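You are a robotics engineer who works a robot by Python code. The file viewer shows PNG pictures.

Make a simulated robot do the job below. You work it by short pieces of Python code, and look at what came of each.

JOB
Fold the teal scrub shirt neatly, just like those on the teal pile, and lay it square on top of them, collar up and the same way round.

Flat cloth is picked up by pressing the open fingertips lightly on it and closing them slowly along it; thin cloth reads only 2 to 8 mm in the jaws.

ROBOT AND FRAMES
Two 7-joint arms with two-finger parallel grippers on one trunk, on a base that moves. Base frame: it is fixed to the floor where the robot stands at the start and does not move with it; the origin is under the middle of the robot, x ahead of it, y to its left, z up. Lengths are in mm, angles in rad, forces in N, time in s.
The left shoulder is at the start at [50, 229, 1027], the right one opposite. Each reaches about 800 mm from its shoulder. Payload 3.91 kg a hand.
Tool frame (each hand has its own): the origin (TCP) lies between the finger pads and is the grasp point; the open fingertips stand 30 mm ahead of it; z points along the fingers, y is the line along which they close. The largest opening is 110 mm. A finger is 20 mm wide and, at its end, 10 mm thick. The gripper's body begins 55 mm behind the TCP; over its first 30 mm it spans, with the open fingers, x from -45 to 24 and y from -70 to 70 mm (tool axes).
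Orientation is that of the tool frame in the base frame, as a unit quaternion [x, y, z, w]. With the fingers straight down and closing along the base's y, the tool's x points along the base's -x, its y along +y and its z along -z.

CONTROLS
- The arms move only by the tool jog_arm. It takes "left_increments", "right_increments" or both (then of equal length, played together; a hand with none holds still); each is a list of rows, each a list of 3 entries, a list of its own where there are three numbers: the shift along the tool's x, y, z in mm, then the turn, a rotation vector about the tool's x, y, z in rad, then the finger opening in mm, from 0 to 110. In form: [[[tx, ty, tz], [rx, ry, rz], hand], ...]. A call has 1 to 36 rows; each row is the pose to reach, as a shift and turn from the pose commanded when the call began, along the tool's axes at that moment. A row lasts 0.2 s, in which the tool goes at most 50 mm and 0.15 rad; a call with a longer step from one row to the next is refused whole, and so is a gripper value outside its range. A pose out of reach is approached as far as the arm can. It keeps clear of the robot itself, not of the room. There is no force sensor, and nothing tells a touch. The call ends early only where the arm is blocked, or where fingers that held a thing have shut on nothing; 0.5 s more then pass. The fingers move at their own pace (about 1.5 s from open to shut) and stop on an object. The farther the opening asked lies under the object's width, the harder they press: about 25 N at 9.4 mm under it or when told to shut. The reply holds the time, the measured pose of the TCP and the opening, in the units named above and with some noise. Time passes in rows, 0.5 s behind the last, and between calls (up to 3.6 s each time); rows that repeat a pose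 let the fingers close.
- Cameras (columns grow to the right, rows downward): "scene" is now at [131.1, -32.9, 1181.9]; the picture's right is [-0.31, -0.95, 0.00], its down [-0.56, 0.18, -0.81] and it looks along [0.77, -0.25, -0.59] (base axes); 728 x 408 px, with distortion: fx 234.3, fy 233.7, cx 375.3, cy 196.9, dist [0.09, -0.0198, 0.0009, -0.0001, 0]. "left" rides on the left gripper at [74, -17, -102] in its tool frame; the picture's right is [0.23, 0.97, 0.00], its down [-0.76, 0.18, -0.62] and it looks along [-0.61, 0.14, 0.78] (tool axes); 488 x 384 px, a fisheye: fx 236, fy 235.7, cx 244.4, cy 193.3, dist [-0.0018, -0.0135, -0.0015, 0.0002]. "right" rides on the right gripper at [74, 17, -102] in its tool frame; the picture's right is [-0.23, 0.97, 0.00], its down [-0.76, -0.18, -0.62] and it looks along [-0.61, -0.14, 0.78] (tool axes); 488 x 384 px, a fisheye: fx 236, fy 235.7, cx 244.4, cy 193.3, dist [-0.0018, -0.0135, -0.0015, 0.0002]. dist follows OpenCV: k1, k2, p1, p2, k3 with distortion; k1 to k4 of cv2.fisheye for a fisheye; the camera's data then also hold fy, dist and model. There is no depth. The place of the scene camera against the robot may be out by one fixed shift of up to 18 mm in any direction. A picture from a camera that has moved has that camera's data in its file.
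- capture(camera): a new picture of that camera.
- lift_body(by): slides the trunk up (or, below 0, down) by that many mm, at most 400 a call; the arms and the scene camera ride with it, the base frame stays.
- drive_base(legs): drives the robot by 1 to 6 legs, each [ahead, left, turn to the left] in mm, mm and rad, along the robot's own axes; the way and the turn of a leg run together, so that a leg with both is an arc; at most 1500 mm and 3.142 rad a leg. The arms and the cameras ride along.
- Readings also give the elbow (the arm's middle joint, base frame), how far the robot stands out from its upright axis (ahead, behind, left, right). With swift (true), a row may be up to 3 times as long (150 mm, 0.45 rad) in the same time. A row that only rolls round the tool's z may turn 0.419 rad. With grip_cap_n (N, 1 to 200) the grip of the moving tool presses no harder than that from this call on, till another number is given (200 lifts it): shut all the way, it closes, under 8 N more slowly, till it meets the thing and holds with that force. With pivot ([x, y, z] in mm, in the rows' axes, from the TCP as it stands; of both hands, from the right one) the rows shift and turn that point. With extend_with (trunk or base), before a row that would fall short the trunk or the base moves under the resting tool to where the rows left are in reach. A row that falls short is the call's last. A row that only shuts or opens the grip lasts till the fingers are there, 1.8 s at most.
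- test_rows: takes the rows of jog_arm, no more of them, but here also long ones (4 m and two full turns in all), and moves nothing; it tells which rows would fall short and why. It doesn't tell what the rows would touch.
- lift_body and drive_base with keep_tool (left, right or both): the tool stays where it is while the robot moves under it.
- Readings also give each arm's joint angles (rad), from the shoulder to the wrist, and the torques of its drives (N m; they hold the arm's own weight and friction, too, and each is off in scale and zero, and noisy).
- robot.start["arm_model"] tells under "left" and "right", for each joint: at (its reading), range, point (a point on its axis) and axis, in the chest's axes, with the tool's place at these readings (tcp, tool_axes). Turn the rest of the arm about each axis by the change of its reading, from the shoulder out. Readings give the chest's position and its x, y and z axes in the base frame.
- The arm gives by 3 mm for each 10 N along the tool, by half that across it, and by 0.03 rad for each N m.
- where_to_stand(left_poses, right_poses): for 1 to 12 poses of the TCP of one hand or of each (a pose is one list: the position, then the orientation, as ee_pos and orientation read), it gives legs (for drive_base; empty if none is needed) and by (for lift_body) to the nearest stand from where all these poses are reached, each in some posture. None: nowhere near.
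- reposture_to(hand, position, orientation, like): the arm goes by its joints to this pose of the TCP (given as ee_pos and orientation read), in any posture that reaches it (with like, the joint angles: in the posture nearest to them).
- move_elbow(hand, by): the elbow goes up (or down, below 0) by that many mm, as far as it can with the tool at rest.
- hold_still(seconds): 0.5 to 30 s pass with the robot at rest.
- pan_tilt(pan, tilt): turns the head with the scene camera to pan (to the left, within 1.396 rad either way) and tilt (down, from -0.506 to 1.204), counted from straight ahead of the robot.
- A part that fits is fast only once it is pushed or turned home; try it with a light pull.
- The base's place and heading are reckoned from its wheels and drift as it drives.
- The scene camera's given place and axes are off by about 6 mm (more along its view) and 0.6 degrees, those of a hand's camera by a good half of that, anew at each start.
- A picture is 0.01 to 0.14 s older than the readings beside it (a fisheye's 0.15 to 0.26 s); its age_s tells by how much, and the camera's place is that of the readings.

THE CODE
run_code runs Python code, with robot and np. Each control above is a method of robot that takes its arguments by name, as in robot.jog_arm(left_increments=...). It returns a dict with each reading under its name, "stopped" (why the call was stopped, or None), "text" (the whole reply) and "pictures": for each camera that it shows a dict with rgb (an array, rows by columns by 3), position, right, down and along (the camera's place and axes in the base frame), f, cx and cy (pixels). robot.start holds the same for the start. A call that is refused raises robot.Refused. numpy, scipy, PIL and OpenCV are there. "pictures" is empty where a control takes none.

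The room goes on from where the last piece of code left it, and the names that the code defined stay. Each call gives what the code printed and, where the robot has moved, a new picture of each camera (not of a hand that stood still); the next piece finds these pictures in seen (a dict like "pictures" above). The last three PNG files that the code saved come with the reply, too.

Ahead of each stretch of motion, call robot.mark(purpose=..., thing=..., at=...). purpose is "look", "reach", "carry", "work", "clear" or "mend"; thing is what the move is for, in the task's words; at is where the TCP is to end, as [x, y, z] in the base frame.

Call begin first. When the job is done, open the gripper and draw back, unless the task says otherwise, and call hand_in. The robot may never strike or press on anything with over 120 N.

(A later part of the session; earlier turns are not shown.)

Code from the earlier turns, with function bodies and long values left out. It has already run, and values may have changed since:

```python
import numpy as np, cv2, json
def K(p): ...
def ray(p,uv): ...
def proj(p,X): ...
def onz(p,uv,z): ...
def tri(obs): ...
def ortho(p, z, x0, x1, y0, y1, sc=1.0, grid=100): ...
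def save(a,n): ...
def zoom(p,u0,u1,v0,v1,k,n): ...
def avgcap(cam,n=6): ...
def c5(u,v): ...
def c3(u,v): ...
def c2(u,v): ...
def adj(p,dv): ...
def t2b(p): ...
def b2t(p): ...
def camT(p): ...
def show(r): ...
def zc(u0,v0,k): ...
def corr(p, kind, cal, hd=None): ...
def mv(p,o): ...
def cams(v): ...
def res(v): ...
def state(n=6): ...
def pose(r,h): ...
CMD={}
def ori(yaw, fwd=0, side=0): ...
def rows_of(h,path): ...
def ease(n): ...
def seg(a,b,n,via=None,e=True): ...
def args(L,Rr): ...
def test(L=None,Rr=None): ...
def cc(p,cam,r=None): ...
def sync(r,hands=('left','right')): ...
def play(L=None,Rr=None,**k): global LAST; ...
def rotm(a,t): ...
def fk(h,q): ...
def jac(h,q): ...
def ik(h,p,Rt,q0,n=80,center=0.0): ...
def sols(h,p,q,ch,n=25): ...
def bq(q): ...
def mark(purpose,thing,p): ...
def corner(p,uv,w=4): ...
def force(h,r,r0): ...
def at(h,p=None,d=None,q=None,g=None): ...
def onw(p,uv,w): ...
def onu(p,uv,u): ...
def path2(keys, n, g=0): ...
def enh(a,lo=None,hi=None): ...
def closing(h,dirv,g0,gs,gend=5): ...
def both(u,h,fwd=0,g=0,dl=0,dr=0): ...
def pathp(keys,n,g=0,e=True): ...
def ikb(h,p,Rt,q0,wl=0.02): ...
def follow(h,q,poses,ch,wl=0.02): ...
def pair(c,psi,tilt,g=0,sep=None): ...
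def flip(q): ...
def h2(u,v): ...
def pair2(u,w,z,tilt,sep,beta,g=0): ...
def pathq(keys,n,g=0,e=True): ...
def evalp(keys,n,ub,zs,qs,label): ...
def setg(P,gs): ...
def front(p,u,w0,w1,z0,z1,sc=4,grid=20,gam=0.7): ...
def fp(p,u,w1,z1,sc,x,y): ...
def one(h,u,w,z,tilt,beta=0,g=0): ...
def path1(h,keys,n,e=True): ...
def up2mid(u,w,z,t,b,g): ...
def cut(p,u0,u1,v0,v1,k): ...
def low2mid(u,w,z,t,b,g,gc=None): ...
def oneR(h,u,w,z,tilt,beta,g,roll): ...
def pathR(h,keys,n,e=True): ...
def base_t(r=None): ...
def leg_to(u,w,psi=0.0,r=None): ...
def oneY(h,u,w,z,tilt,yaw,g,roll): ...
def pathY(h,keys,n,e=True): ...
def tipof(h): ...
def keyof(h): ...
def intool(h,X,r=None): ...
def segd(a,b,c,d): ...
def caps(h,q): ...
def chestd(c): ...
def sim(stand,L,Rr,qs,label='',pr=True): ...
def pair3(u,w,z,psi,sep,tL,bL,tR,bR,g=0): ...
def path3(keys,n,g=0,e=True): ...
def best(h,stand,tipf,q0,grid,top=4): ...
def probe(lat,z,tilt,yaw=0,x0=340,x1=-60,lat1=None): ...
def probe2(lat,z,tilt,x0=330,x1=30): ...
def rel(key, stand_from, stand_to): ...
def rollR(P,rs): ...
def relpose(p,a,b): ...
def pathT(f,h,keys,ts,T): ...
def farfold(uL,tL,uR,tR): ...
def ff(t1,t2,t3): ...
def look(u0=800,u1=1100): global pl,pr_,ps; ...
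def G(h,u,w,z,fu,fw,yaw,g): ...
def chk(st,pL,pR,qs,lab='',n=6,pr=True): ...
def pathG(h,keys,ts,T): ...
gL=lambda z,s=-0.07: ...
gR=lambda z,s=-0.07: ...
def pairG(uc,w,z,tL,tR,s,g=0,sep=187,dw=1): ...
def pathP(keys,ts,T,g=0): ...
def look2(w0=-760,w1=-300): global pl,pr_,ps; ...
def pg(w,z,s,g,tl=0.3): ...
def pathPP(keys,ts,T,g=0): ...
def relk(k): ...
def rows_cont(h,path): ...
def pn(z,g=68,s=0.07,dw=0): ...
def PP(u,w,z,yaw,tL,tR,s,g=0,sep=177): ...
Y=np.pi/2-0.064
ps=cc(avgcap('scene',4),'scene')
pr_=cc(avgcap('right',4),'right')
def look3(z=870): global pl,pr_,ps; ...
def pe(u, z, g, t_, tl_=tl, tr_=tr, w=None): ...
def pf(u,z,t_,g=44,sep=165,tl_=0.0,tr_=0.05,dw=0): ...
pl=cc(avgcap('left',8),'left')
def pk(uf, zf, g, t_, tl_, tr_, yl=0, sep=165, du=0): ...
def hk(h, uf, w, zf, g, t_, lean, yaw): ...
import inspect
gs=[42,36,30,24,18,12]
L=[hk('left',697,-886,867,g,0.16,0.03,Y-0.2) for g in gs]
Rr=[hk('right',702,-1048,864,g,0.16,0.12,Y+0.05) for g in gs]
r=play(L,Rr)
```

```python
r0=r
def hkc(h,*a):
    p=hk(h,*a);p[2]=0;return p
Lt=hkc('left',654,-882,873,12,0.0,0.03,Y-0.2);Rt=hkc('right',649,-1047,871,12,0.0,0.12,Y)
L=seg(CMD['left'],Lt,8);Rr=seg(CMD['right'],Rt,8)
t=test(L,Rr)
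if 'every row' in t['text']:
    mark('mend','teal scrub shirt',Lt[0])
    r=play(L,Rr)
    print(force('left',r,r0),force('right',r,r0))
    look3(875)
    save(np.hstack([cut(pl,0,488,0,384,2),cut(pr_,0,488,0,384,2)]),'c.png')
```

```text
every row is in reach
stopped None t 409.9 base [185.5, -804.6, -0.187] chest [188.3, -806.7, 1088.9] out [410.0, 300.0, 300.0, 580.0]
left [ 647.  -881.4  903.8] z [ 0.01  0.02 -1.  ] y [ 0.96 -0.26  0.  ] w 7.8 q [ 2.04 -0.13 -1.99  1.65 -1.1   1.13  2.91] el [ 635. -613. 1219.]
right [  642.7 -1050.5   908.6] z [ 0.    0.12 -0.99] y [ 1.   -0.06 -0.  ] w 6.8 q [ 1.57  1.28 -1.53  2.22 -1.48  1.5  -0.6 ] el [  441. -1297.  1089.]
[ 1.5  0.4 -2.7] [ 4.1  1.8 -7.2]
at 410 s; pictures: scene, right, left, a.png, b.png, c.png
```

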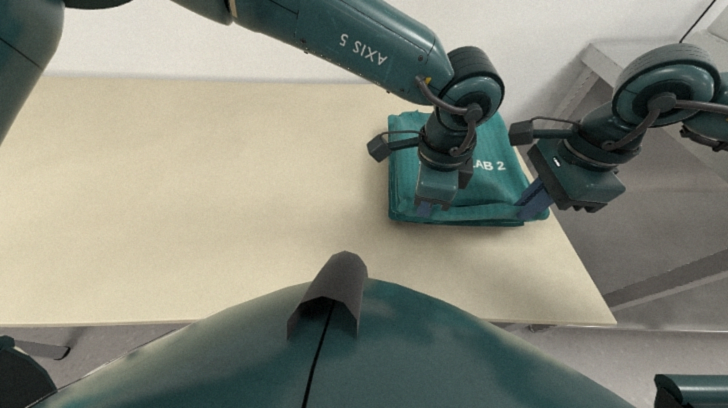

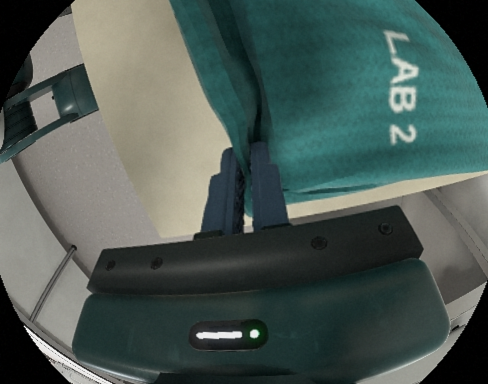

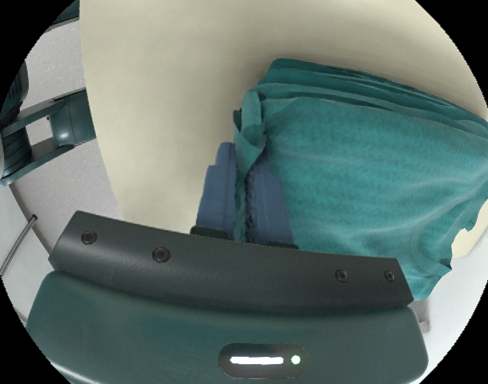

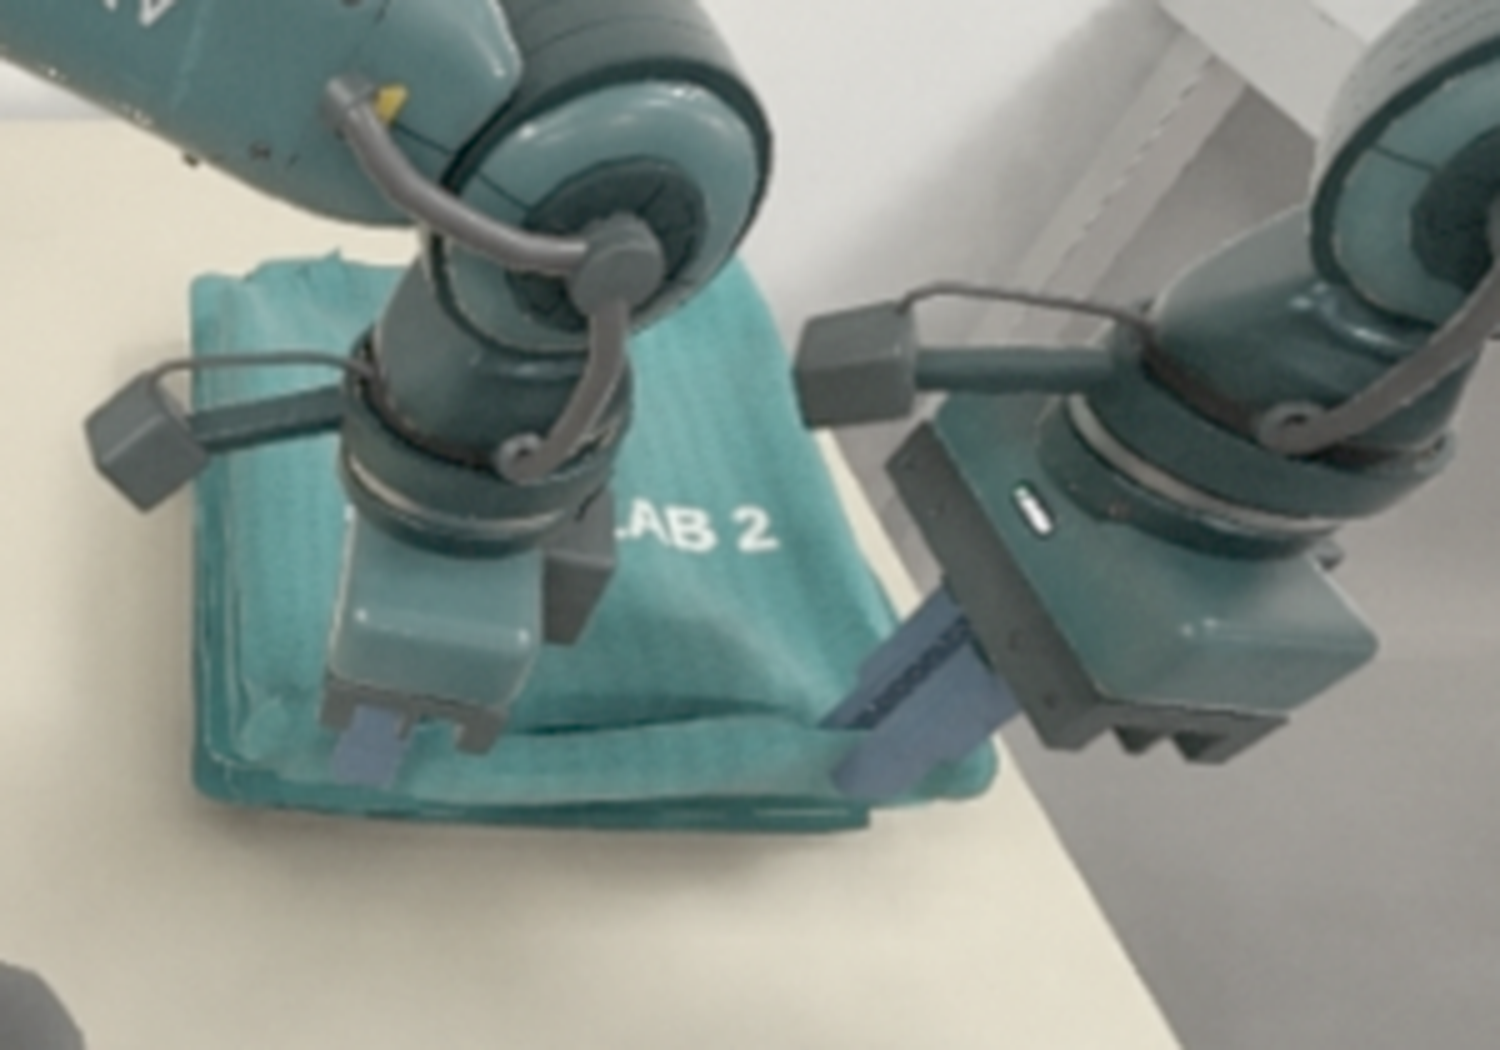

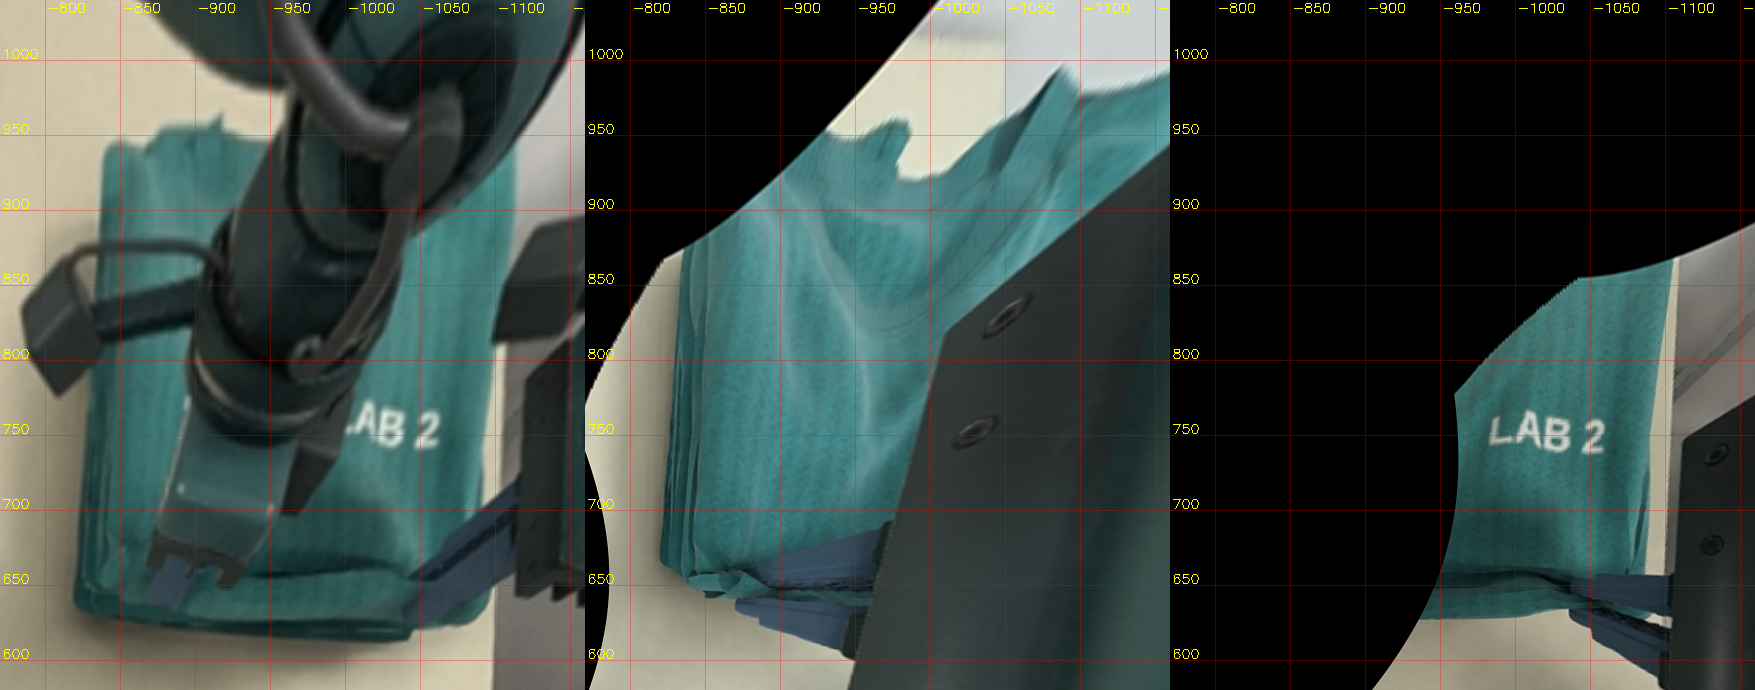

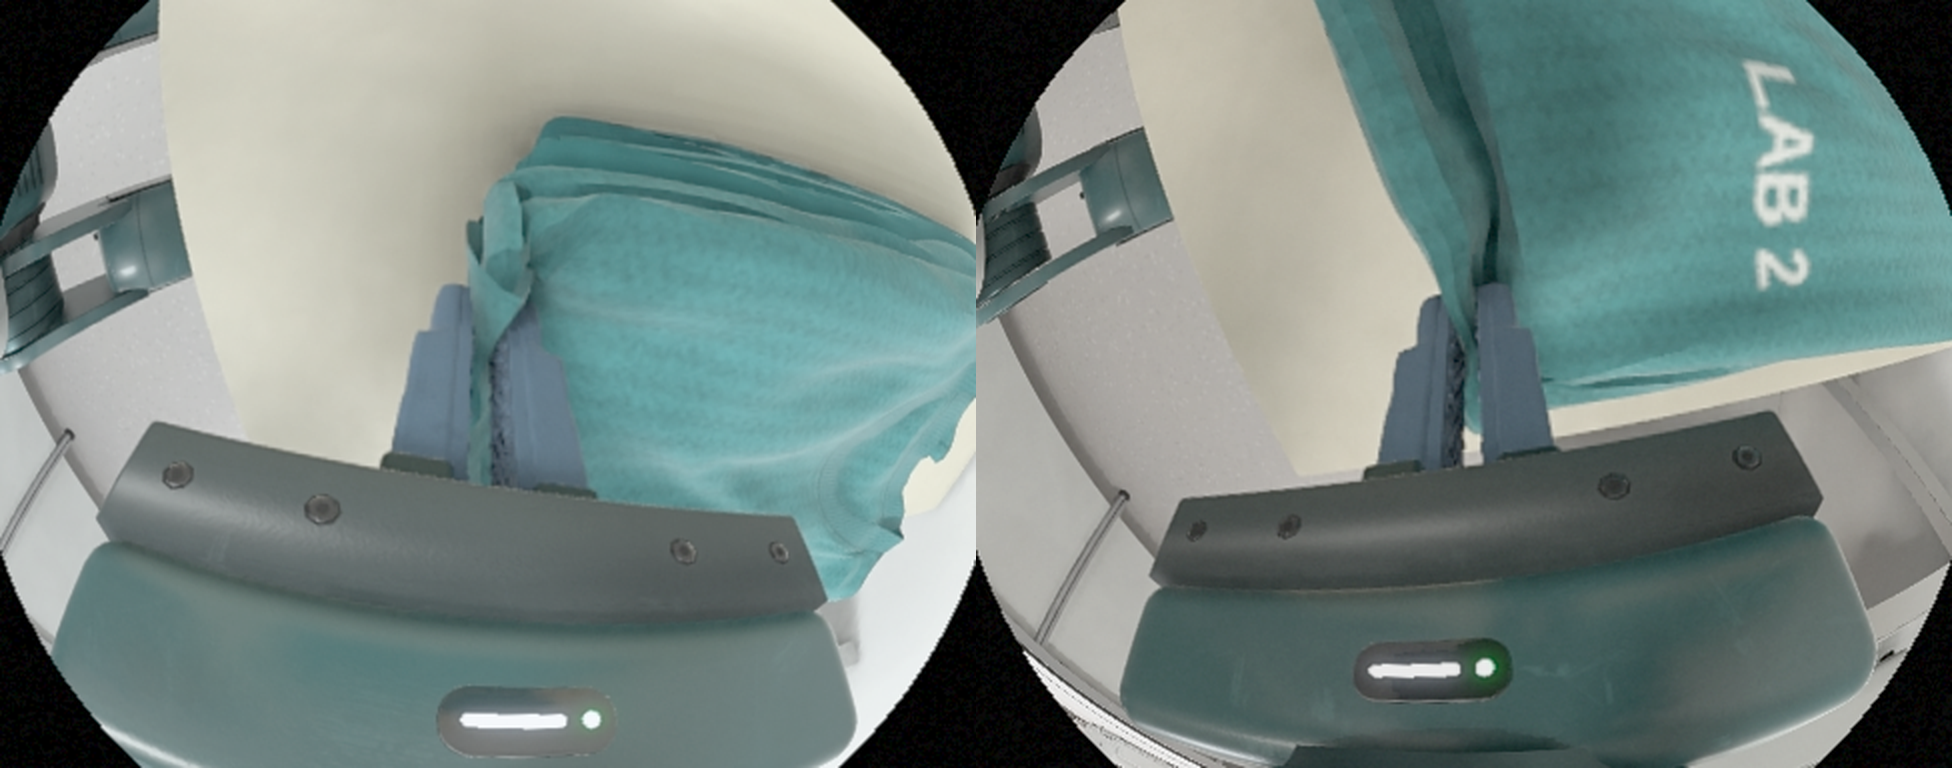

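```python
save(np.hstack([cut(pl,370,488,130,320,5),cut(pr_,370,488,0,190,5)]),'a.png')
save(cut(ps,440,560,90,200,10),'b.png')
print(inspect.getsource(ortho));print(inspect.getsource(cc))
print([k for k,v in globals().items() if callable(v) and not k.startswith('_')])
```

```text
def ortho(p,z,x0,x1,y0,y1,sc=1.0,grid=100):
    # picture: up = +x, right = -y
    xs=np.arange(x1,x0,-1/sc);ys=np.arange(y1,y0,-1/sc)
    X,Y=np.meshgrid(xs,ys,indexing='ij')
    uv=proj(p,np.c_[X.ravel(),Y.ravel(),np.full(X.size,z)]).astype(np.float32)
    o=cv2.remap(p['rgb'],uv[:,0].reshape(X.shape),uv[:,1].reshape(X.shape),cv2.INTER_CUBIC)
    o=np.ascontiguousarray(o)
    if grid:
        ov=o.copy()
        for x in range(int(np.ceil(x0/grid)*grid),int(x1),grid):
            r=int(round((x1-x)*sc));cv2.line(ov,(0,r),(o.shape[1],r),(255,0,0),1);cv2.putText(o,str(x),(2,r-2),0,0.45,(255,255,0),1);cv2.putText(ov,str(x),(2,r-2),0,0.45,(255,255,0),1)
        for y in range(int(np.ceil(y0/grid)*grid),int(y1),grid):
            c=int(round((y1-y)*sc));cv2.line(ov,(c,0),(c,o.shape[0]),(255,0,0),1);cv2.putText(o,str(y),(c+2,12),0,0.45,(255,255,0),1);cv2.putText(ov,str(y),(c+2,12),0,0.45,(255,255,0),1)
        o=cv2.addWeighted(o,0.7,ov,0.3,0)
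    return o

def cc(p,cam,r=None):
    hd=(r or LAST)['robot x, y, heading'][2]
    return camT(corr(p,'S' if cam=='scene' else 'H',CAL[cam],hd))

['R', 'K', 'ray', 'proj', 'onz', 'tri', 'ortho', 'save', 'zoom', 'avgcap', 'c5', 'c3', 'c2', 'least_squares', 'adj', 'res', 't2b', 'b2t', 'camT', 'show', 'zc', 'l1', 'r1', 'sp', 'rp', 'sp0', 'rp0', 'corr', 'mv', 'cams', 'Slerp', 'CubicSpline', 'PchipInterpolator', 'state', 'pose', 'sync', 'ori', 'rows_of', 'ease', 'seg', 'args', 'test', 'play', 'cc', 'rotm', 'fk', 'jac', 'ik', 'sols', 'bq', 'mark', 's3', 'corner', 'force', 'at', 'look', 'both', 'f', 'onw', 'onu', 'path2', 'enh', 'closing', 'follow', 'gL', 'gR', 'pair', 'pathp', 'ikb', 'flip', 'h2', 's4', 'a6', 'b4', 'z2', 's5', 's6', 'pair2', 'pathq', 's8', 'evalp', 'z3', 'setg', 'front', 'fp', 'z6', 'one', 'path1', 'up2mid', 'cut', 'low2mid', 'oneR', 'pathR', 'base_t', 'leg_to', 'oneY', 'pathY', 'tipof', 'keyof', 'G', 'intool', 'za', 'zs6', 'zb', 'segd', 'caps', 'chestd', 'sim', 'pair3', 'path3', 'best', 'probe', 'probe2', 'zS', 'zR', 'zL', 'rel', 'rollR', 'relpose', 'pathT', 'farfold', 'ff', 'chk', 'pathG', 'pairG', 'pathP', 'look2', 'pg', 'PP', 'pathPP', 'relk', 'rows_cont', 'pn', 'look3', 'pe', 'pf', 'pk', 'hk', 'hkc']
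at 410 s; pictures: a.png, b.png
```

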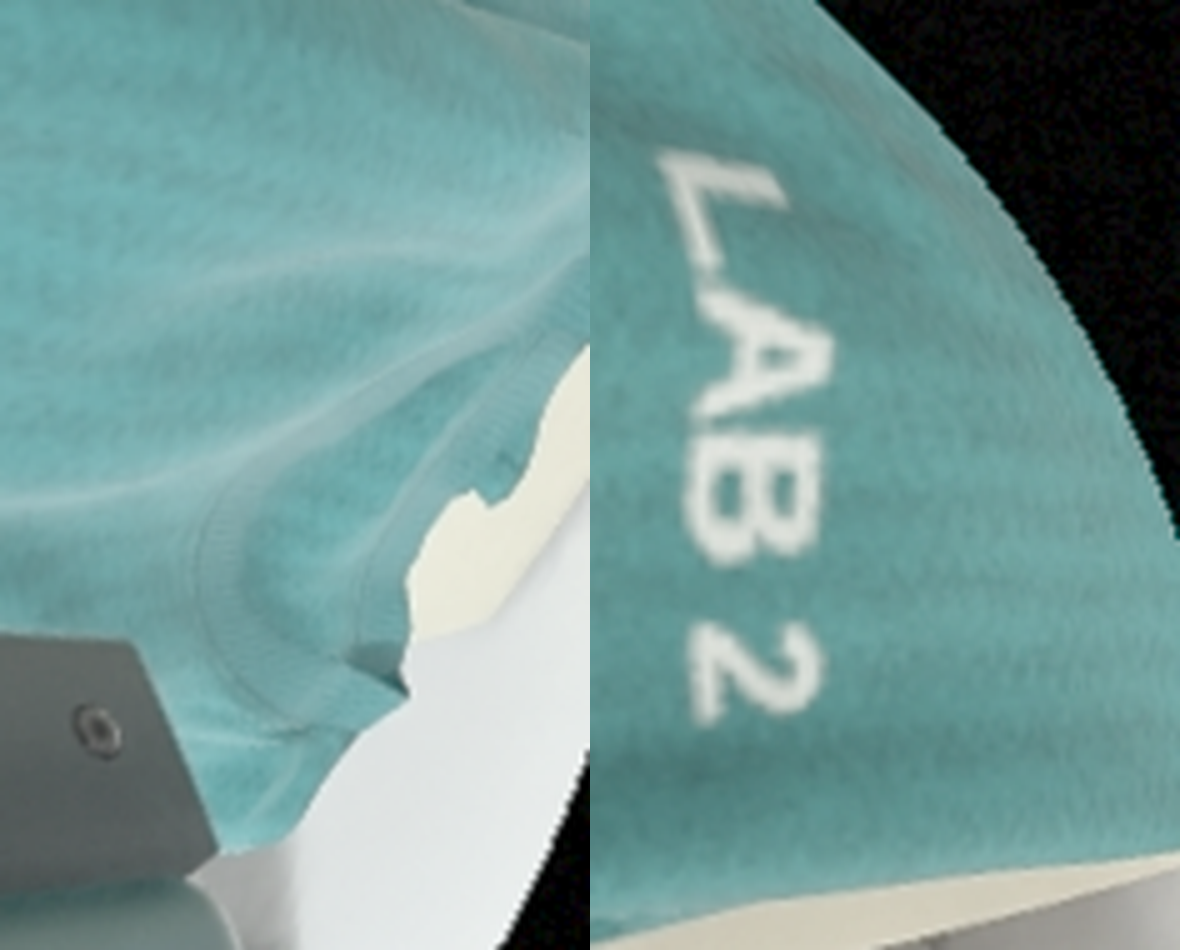

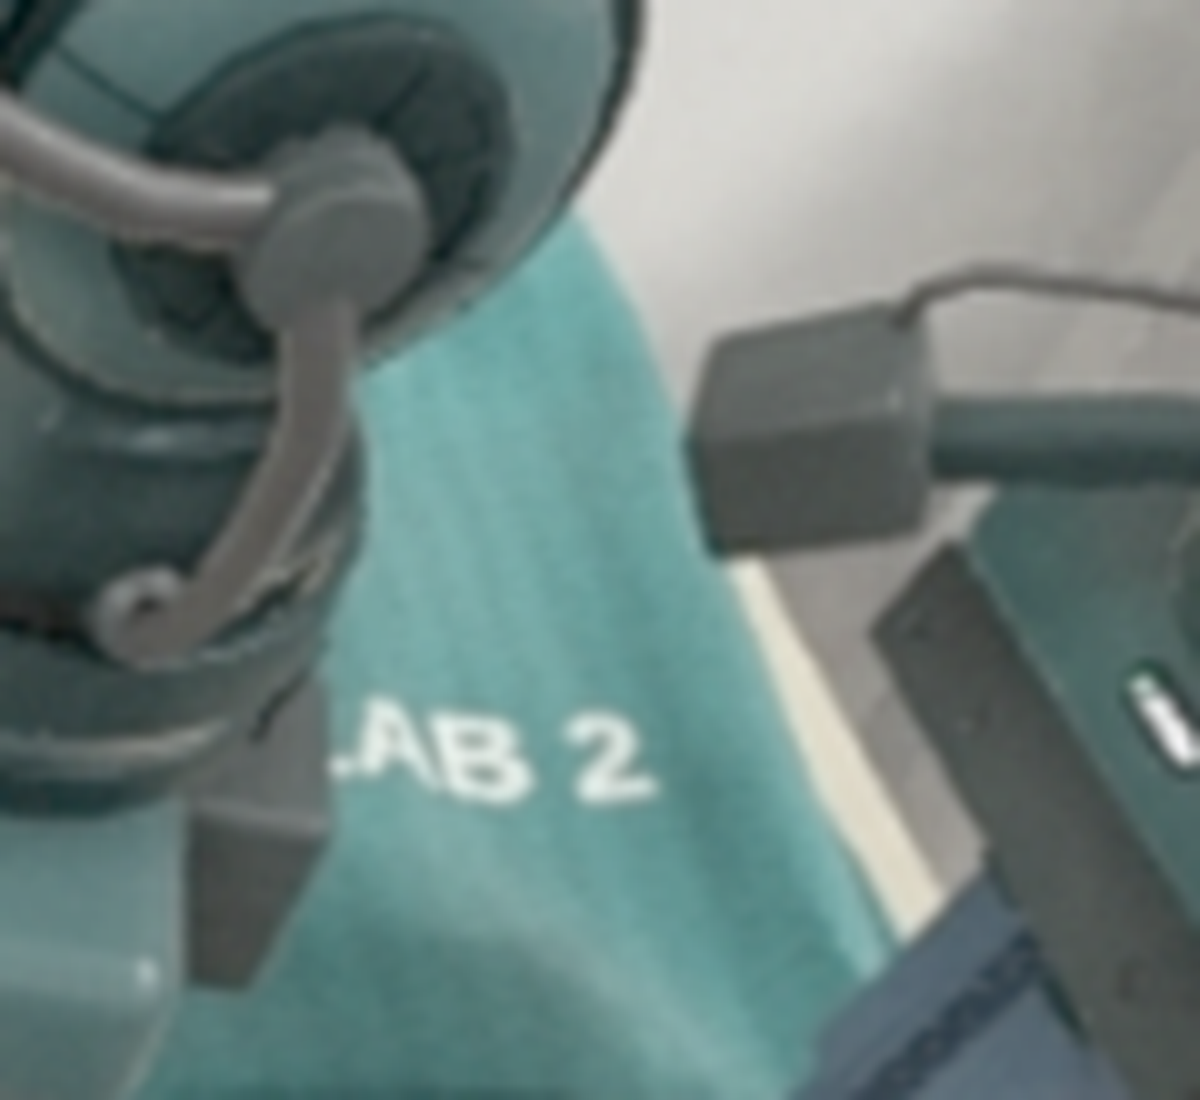

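```python
import linecache
names=[f.__code__.co_filename for f in (PP,pathPP,relk,rows_cont,pn,look3,pe,pf,pk,hk,hkc)]
print(names)
seen_=set()
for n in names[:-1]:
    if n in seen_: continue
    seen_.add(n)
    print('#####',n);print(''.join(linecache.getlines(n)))
```

```text
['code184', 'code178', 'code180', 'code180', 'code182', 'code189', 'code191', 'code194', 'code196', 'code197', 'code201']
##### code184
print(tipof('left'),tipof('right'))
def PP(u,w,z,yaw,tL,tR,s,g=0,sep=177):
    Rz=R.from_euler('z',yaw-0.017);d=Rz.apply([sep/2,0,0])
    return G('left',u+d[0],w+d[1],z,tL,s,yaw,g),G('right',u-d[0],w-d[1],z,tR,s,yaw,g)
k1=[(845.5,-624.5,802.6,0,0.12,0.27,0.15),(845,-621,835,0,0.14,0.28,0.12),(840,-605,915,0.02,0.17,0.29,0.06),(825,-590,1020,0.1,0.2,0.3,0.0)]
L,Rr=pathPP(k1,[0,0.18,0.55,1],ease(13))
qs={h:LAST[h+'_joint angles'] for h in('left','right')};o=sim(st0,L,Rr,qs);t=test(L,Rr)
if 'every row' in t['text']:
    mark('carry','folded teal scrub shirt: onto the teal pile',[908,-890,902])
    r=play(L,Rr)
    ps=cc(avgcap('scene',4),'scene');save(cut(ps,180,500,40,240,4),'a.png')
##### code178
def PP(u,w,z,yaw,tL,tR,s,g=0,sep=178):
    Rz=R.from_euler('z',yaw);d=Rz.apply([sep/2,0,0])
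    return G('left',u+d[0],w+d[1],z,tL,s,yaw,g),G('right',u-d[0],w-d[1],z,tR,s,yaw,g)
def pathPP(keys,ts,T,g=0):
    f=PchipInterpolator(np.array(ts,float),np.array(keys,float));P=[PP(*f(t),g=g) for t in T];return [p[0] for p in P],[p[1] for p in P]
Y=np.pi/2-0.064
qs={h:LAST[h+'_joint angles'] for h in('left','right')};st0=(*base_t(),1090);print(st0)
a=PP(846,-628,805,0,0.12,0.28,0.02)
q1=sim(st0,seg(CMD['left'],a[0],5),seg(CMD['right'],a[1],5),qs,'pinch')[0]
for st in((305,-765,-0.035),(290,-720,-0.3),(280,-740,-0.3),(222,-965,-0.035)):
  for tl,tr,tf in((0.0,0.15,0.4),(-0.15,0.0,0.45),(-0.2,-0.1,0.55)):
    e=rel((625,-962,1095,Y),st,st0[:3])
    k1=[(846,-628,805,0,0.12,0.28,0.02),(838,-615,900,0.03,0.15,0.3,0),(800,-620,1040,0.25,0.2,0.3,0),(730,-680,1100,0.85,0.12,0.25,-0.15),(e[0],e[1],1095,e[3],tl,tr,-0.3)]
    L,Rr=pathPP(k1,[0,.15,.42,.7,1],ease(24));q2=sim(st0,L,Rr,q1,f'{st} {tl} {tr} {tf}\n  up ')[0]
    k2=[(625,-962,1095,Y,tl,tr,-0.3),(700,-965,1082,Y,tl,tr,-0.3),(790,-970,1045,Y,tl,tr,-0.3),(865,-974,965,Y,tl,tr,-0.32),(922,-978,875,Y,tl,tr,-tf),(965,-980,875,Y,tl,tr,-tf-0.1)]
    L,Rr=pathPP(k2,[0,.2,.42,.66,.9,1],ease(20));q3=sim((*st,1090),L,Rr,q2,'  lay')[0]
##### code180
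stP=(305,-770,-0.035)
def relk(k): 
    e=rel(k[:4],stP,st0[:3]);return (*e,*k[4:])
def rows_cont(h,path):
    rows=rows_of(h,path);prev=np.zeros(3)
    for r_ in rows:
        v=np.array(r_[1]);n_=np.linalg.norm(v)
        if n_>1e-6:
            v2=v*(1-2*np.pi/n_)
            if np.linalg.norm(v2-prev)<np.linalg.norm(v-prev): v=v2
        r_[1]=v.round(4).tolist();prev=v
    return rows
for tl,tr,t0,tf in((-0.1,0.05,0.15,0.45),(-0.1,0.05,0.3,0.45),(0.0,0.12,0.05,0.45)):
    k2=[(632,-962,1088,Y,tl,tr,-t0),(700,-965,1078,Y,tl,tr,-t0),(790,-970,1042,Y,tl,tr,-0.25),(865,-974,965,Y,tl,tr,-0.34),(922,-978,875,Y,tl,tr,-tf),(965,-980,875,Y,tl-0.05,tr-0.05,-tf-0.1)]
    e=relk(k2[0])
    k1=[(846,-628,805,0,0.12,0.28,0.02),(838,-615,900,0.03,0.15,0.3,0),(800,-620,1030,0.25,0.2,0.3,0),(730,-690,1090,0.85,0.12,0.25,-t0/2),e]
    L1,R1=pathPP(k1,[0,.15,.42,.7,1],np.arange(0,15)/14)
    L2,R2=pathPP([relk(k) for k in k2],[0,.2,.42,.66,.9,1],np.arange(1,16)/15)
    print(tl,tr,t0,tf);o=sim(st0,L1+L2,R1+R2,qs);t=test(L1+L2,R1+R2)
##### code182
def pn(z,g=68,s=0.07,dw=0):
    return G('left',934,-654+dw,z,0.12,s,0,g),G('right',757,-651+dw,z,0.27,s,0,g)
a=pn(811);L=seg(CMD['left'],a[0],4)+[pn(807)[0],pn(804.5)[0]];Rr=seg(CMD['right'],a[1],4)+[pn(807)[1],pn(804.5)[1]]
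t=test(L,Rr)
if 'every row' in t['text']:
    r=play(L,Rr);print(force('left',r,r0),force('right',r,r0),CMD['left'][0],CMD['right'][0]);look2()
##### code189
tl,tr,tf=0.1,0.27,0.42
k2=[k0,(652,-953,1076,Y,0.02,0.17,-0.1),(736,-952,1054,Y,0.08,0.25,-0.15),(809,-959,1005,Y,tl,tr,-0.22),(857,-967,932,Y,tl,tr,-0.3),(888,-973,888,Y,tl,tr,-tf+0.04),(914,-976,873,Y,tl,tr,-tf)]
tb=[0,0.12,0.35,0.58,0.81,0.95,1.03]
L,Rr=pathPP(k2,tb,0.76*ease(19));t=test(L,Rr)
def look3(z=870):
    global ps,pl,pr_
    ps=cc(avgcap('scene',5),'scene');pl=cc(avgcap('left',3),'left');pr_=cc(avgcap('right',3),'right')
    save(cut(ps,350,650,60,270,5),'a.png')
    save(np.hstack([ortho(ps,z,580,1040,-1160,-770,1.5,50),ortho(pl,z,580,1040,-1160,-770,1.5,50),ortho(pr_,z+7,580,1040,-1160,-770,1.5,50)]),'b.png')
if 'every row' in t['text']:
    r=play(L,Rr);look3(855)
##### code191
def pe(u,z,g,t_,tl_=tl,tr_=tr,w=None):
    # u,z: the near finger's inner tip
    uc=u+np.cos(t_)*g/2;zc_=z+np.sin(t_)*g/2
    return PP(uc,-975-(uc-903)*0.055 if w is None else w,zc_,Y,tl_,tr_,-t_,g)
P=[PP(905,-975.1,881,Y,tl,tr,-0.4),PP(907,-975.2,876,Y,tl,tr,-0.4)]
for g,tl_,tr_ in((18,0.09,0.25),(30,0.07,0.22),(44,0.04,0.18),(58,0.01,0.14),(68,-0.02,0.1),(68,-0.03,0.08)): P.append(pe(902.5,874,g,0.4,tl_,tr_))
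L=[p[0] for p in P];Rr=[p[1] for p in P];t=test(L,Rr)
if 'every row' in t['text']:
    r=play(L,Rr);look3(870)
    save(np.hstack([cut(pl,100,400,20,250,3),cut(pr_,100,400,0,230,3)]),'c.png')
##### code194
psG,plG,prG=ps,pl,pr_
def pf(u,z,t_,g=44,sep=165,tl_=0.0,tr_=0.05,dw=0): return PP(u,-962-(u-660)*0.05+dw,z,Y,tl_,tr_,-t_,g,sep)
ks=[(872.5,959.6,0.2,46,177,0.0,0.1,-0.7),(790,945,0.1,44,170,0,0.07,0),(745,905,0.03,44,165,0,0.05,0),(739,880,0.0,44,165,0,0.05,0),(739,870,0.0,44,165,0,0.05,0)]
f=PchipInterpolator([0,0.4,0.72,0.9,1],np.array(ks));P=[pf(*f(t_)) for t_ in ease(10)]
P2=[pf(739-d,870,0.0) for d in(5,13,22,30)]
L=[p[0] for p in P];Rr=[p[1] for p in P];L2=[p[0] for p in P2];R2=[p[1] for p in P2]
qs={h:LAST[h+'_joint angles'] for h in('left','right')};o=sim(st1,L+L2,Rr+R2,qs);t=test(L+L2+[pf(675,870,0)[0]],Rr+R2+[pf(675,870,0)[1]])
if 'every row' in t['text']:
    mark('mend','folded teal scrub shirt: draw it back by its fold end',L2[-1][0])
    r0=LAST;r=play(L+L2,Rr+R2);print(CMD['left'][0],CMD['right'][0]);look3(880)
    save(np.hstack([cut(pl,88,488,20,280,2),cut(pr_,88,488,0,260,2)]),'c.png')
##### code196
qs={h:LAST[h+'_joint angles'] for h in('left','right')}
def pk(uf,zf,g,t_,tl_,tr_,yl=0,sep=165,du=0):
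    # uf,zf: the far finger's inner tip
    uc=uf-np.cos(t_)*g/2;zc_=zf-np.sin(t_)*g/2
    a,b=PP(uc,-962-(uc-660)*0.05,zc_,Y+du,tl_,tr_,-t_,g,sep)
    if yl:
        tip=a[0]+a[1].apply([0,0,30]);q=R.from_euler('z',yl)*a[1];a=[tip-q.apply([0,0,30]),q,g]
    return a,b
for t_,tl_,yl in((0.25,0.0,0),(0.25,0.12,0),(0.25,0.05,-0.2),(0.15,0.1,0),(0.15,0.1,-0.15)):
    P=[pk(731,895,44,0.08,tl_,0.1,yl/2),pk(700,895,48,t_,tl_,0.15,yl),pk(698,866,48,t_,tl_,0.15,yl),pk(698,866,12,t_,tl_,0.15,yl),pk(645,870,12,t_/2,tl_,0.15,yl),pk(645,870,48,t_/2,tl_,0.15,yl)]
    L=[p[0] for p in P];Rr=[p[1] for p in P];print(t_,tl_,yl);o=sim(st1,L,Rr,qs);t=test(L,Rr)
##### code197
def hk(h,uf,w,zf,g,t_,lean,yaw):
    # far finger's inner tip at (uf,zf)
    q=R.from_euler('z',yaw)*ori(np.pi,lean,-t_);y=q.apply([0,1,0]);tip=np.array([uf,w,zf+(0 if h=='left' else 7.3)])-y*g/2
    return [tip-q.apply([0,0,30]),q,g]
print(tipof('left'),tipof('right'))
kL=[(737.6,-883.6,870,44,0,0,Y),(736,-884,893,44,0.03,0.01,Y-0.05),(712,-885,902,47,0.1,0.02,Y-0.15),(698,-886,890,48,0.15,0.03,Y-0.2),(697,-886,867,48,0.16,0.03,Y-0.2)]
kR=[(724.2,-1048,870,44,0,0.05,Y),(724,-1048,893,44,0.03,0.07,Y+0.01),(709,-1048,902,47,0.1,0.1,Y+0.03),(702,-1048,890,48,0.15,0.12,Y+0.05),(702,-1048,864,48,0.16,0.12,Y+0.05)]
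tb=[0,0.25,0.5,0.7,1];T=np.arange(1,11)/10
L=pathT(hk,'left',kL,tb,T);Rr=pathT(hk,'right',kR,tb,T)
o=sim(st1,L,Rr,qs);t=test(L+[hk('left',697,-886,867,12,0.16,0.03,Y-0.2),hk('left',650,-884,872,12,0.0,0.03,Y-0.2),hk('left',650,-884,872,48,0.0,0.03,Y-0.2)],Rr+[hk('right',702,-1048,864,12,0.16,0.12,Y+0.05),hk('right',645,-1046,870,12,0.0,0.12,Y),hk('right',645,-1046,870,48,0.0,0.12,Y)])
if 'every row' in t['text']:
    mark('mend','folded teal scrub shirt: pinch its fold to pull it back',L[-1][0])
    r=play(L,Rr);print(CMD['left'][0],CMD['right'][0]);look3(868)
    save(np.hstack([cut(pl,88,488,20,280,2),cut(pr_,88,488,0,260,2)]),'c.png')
at 410 s; pictures: none, as the robot has not moved
```

```python
print(ps['position'],pl['position'],pr_['position'])
im=cut(ps,440,560,90,200,10).copy()
for nm,px in(('corner',(428,297)),('neckR',(452,269)),('sh',(442,276)),('sh2',(433,288))):
    for z in range(870,925,10):
        P=np.ravel(onz(pl,px,z)) if False else None
        try: P=np.ravel(onz(pl,px[0],px[1],z))
        except TypeError: P=np.ravel(onz(pl,px,z))
        uv=np.ravel(proj(ps,P[None]));print(nm,z,P.round(),uv.round(1))
        cv2.circle(im,(int((uv[0]-440+.5)*10),int((uv[1]-90+.5)*10)),4,(255,0,0) if nm=='corner' else (255,255,0),-1)
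        if nm=='corner': cv2.putText(im,str(z),(int((uv[0]-440+.5)*10)+6,int((uv[1]-90+.5)*10)),0,0.5,(255,0,0),1)
save(im,'b.png')
```

```text
[ 416.362 -788.175 1224.259] [ 647.28  -810.025 1006.961] [ 661.599 -991.171 1018.426]
corner 870 [ 1015. -1195.   870.] [518.3  95.1]
corner 880 [  988. -1167.   880.] [513.2  97.6]
corner 890 [  961. -1139.   890.] [507.7 100.2]
corner 900 [  934. -1111.   900.] [501.7 103. ]
corner 910 [  908. -1083.   910.] [495.3 106.1]
corner 920 [  881. -1054.   920.] [488.3 109.4]
neckR 870 [ 1010. -1097.   870.] [481.4  98.1]
neckR 880 [  984. -1076.   880.] [477.8 100.4]
neckR 890 [  957. -1055.   890.] [473.8 102.8]
neckR 900 [  931. -1034.   900.] [469.5 105.5]
neckR 910 [  904. -1013.   910.] [464.9 108.4]
neckR 920 [ 878. -992.  920.] [459.9 111.6]
sh 870 [  991. -1111.   870.] [489.2 101.7]
sh 880 [  966. -1089.   880.] [485.1 103.9]
sh 890 [  941. -1067.   890.] [480.8 106.3]
sh 900 [  916. -1045.   900.] [476.1 108.8]
sh 910 [  891. -1023.   910.] [471.  111.6]
sh 920 [  866. -1001.   920.] [465.5 114.6]
sh2 870 [  998. -1154.   870.] [504.6  99.4]
sh2 880 [  973. -1128.   880.] [500.  101.7]
sh2 890 [  947. -1103.   890.] [495.  104.1]
sh2 900 [  921. -1078.   900.] [489.6 106.8]
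sh2 910 [  896. -1053.   910.] [483.8 109.7]
sh2 920 [  870. -1028.   920.] [477.5 112.8]
at 410 s; pictures: b.png
```

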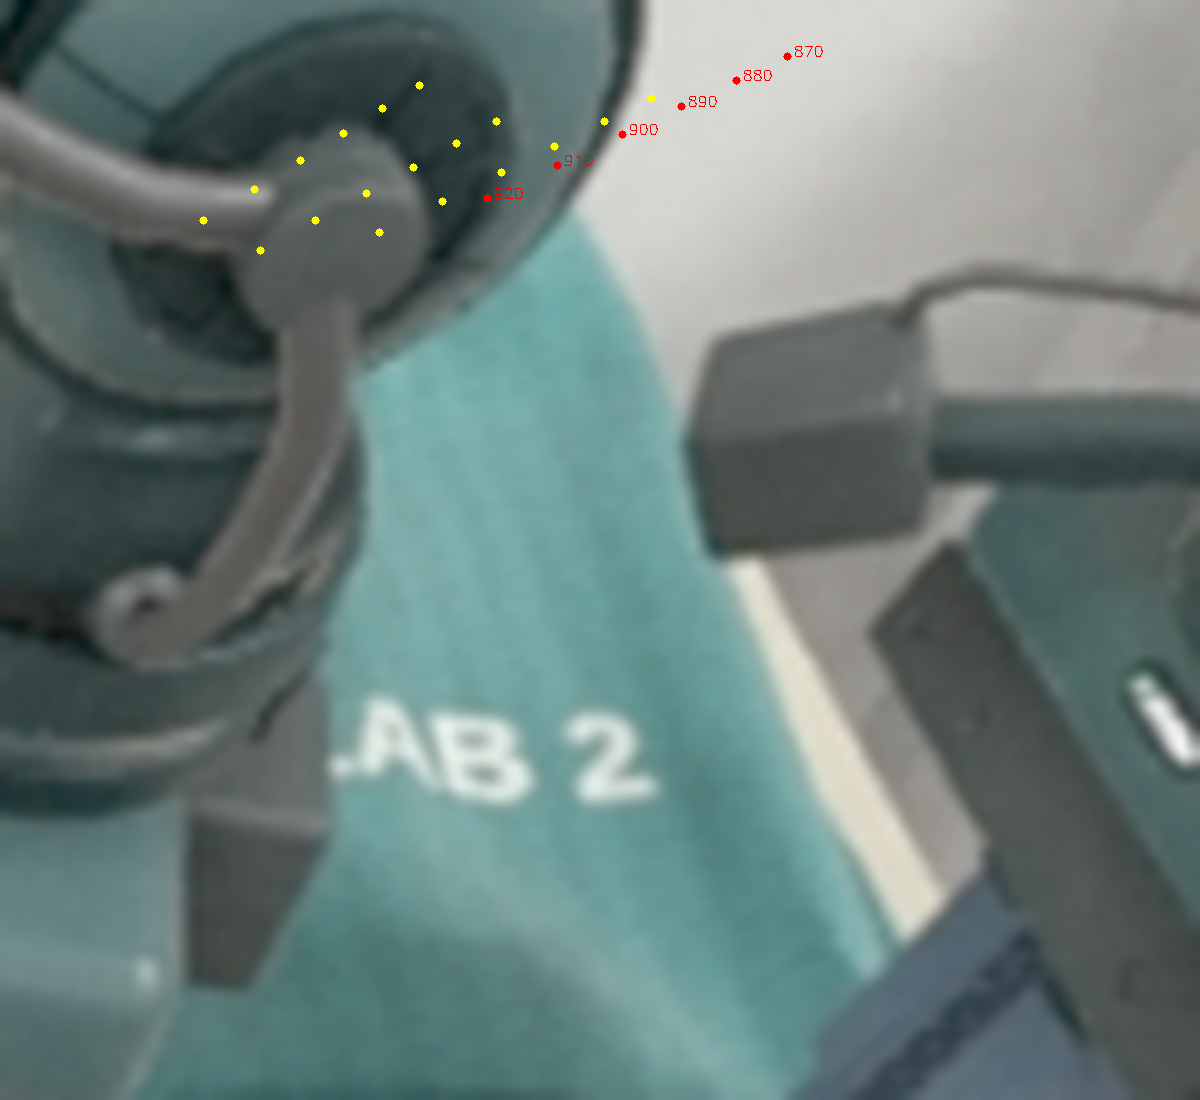

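```python
Lt=hkc('left',635,-880.5,876,12,0.1,0.03,Y-0.22);Rt=hkc('right',622,-1046,874,12,0.14,0.12,Y)
L=seg(CMD['left'],Lt,5);Rr=seg(CMD['right'],Rt,5)
t=test(L,Rr)
if 'every row' in t['text']:
    mark('mend','teal scrub shirt',Lt[0])
    r=play(L,Rr)
    look3(875)
    save(np.hstack([cut(pl,0,488,0,384,2),cut(pr_,0,488,0,384,2)]),'c.png')
```

```text
every row is in reach
stopped None t 411.5 base [185.5, -804.6, -0.187] chest [188.5, -806.6, 1088.2] out [380.0, 300.0, 300.0, 590.0]
left [ 625.5 -878.8  905.5] z [ 0.1   0.   -0.99] y [ 0.95 -0.28  0.1 ] w 7.6 q [ 2.19 -0.18 -2.04  1.78 -1.1   0.98  3.01] el [ 610. -625. 1256.]
right [  611.3 -1049.4   910. ] z [ 0.14  0.11 -0.98] y [ 0.99 -0.08  0.13] w 6.8 q [ 1.56  1.42 -1.52  2.43 -1.6   1.42 -0.52] el [  399. -1307.  1088.]
at 411 s; pictures: scene, right, left, a.png, b.png, c.png
```

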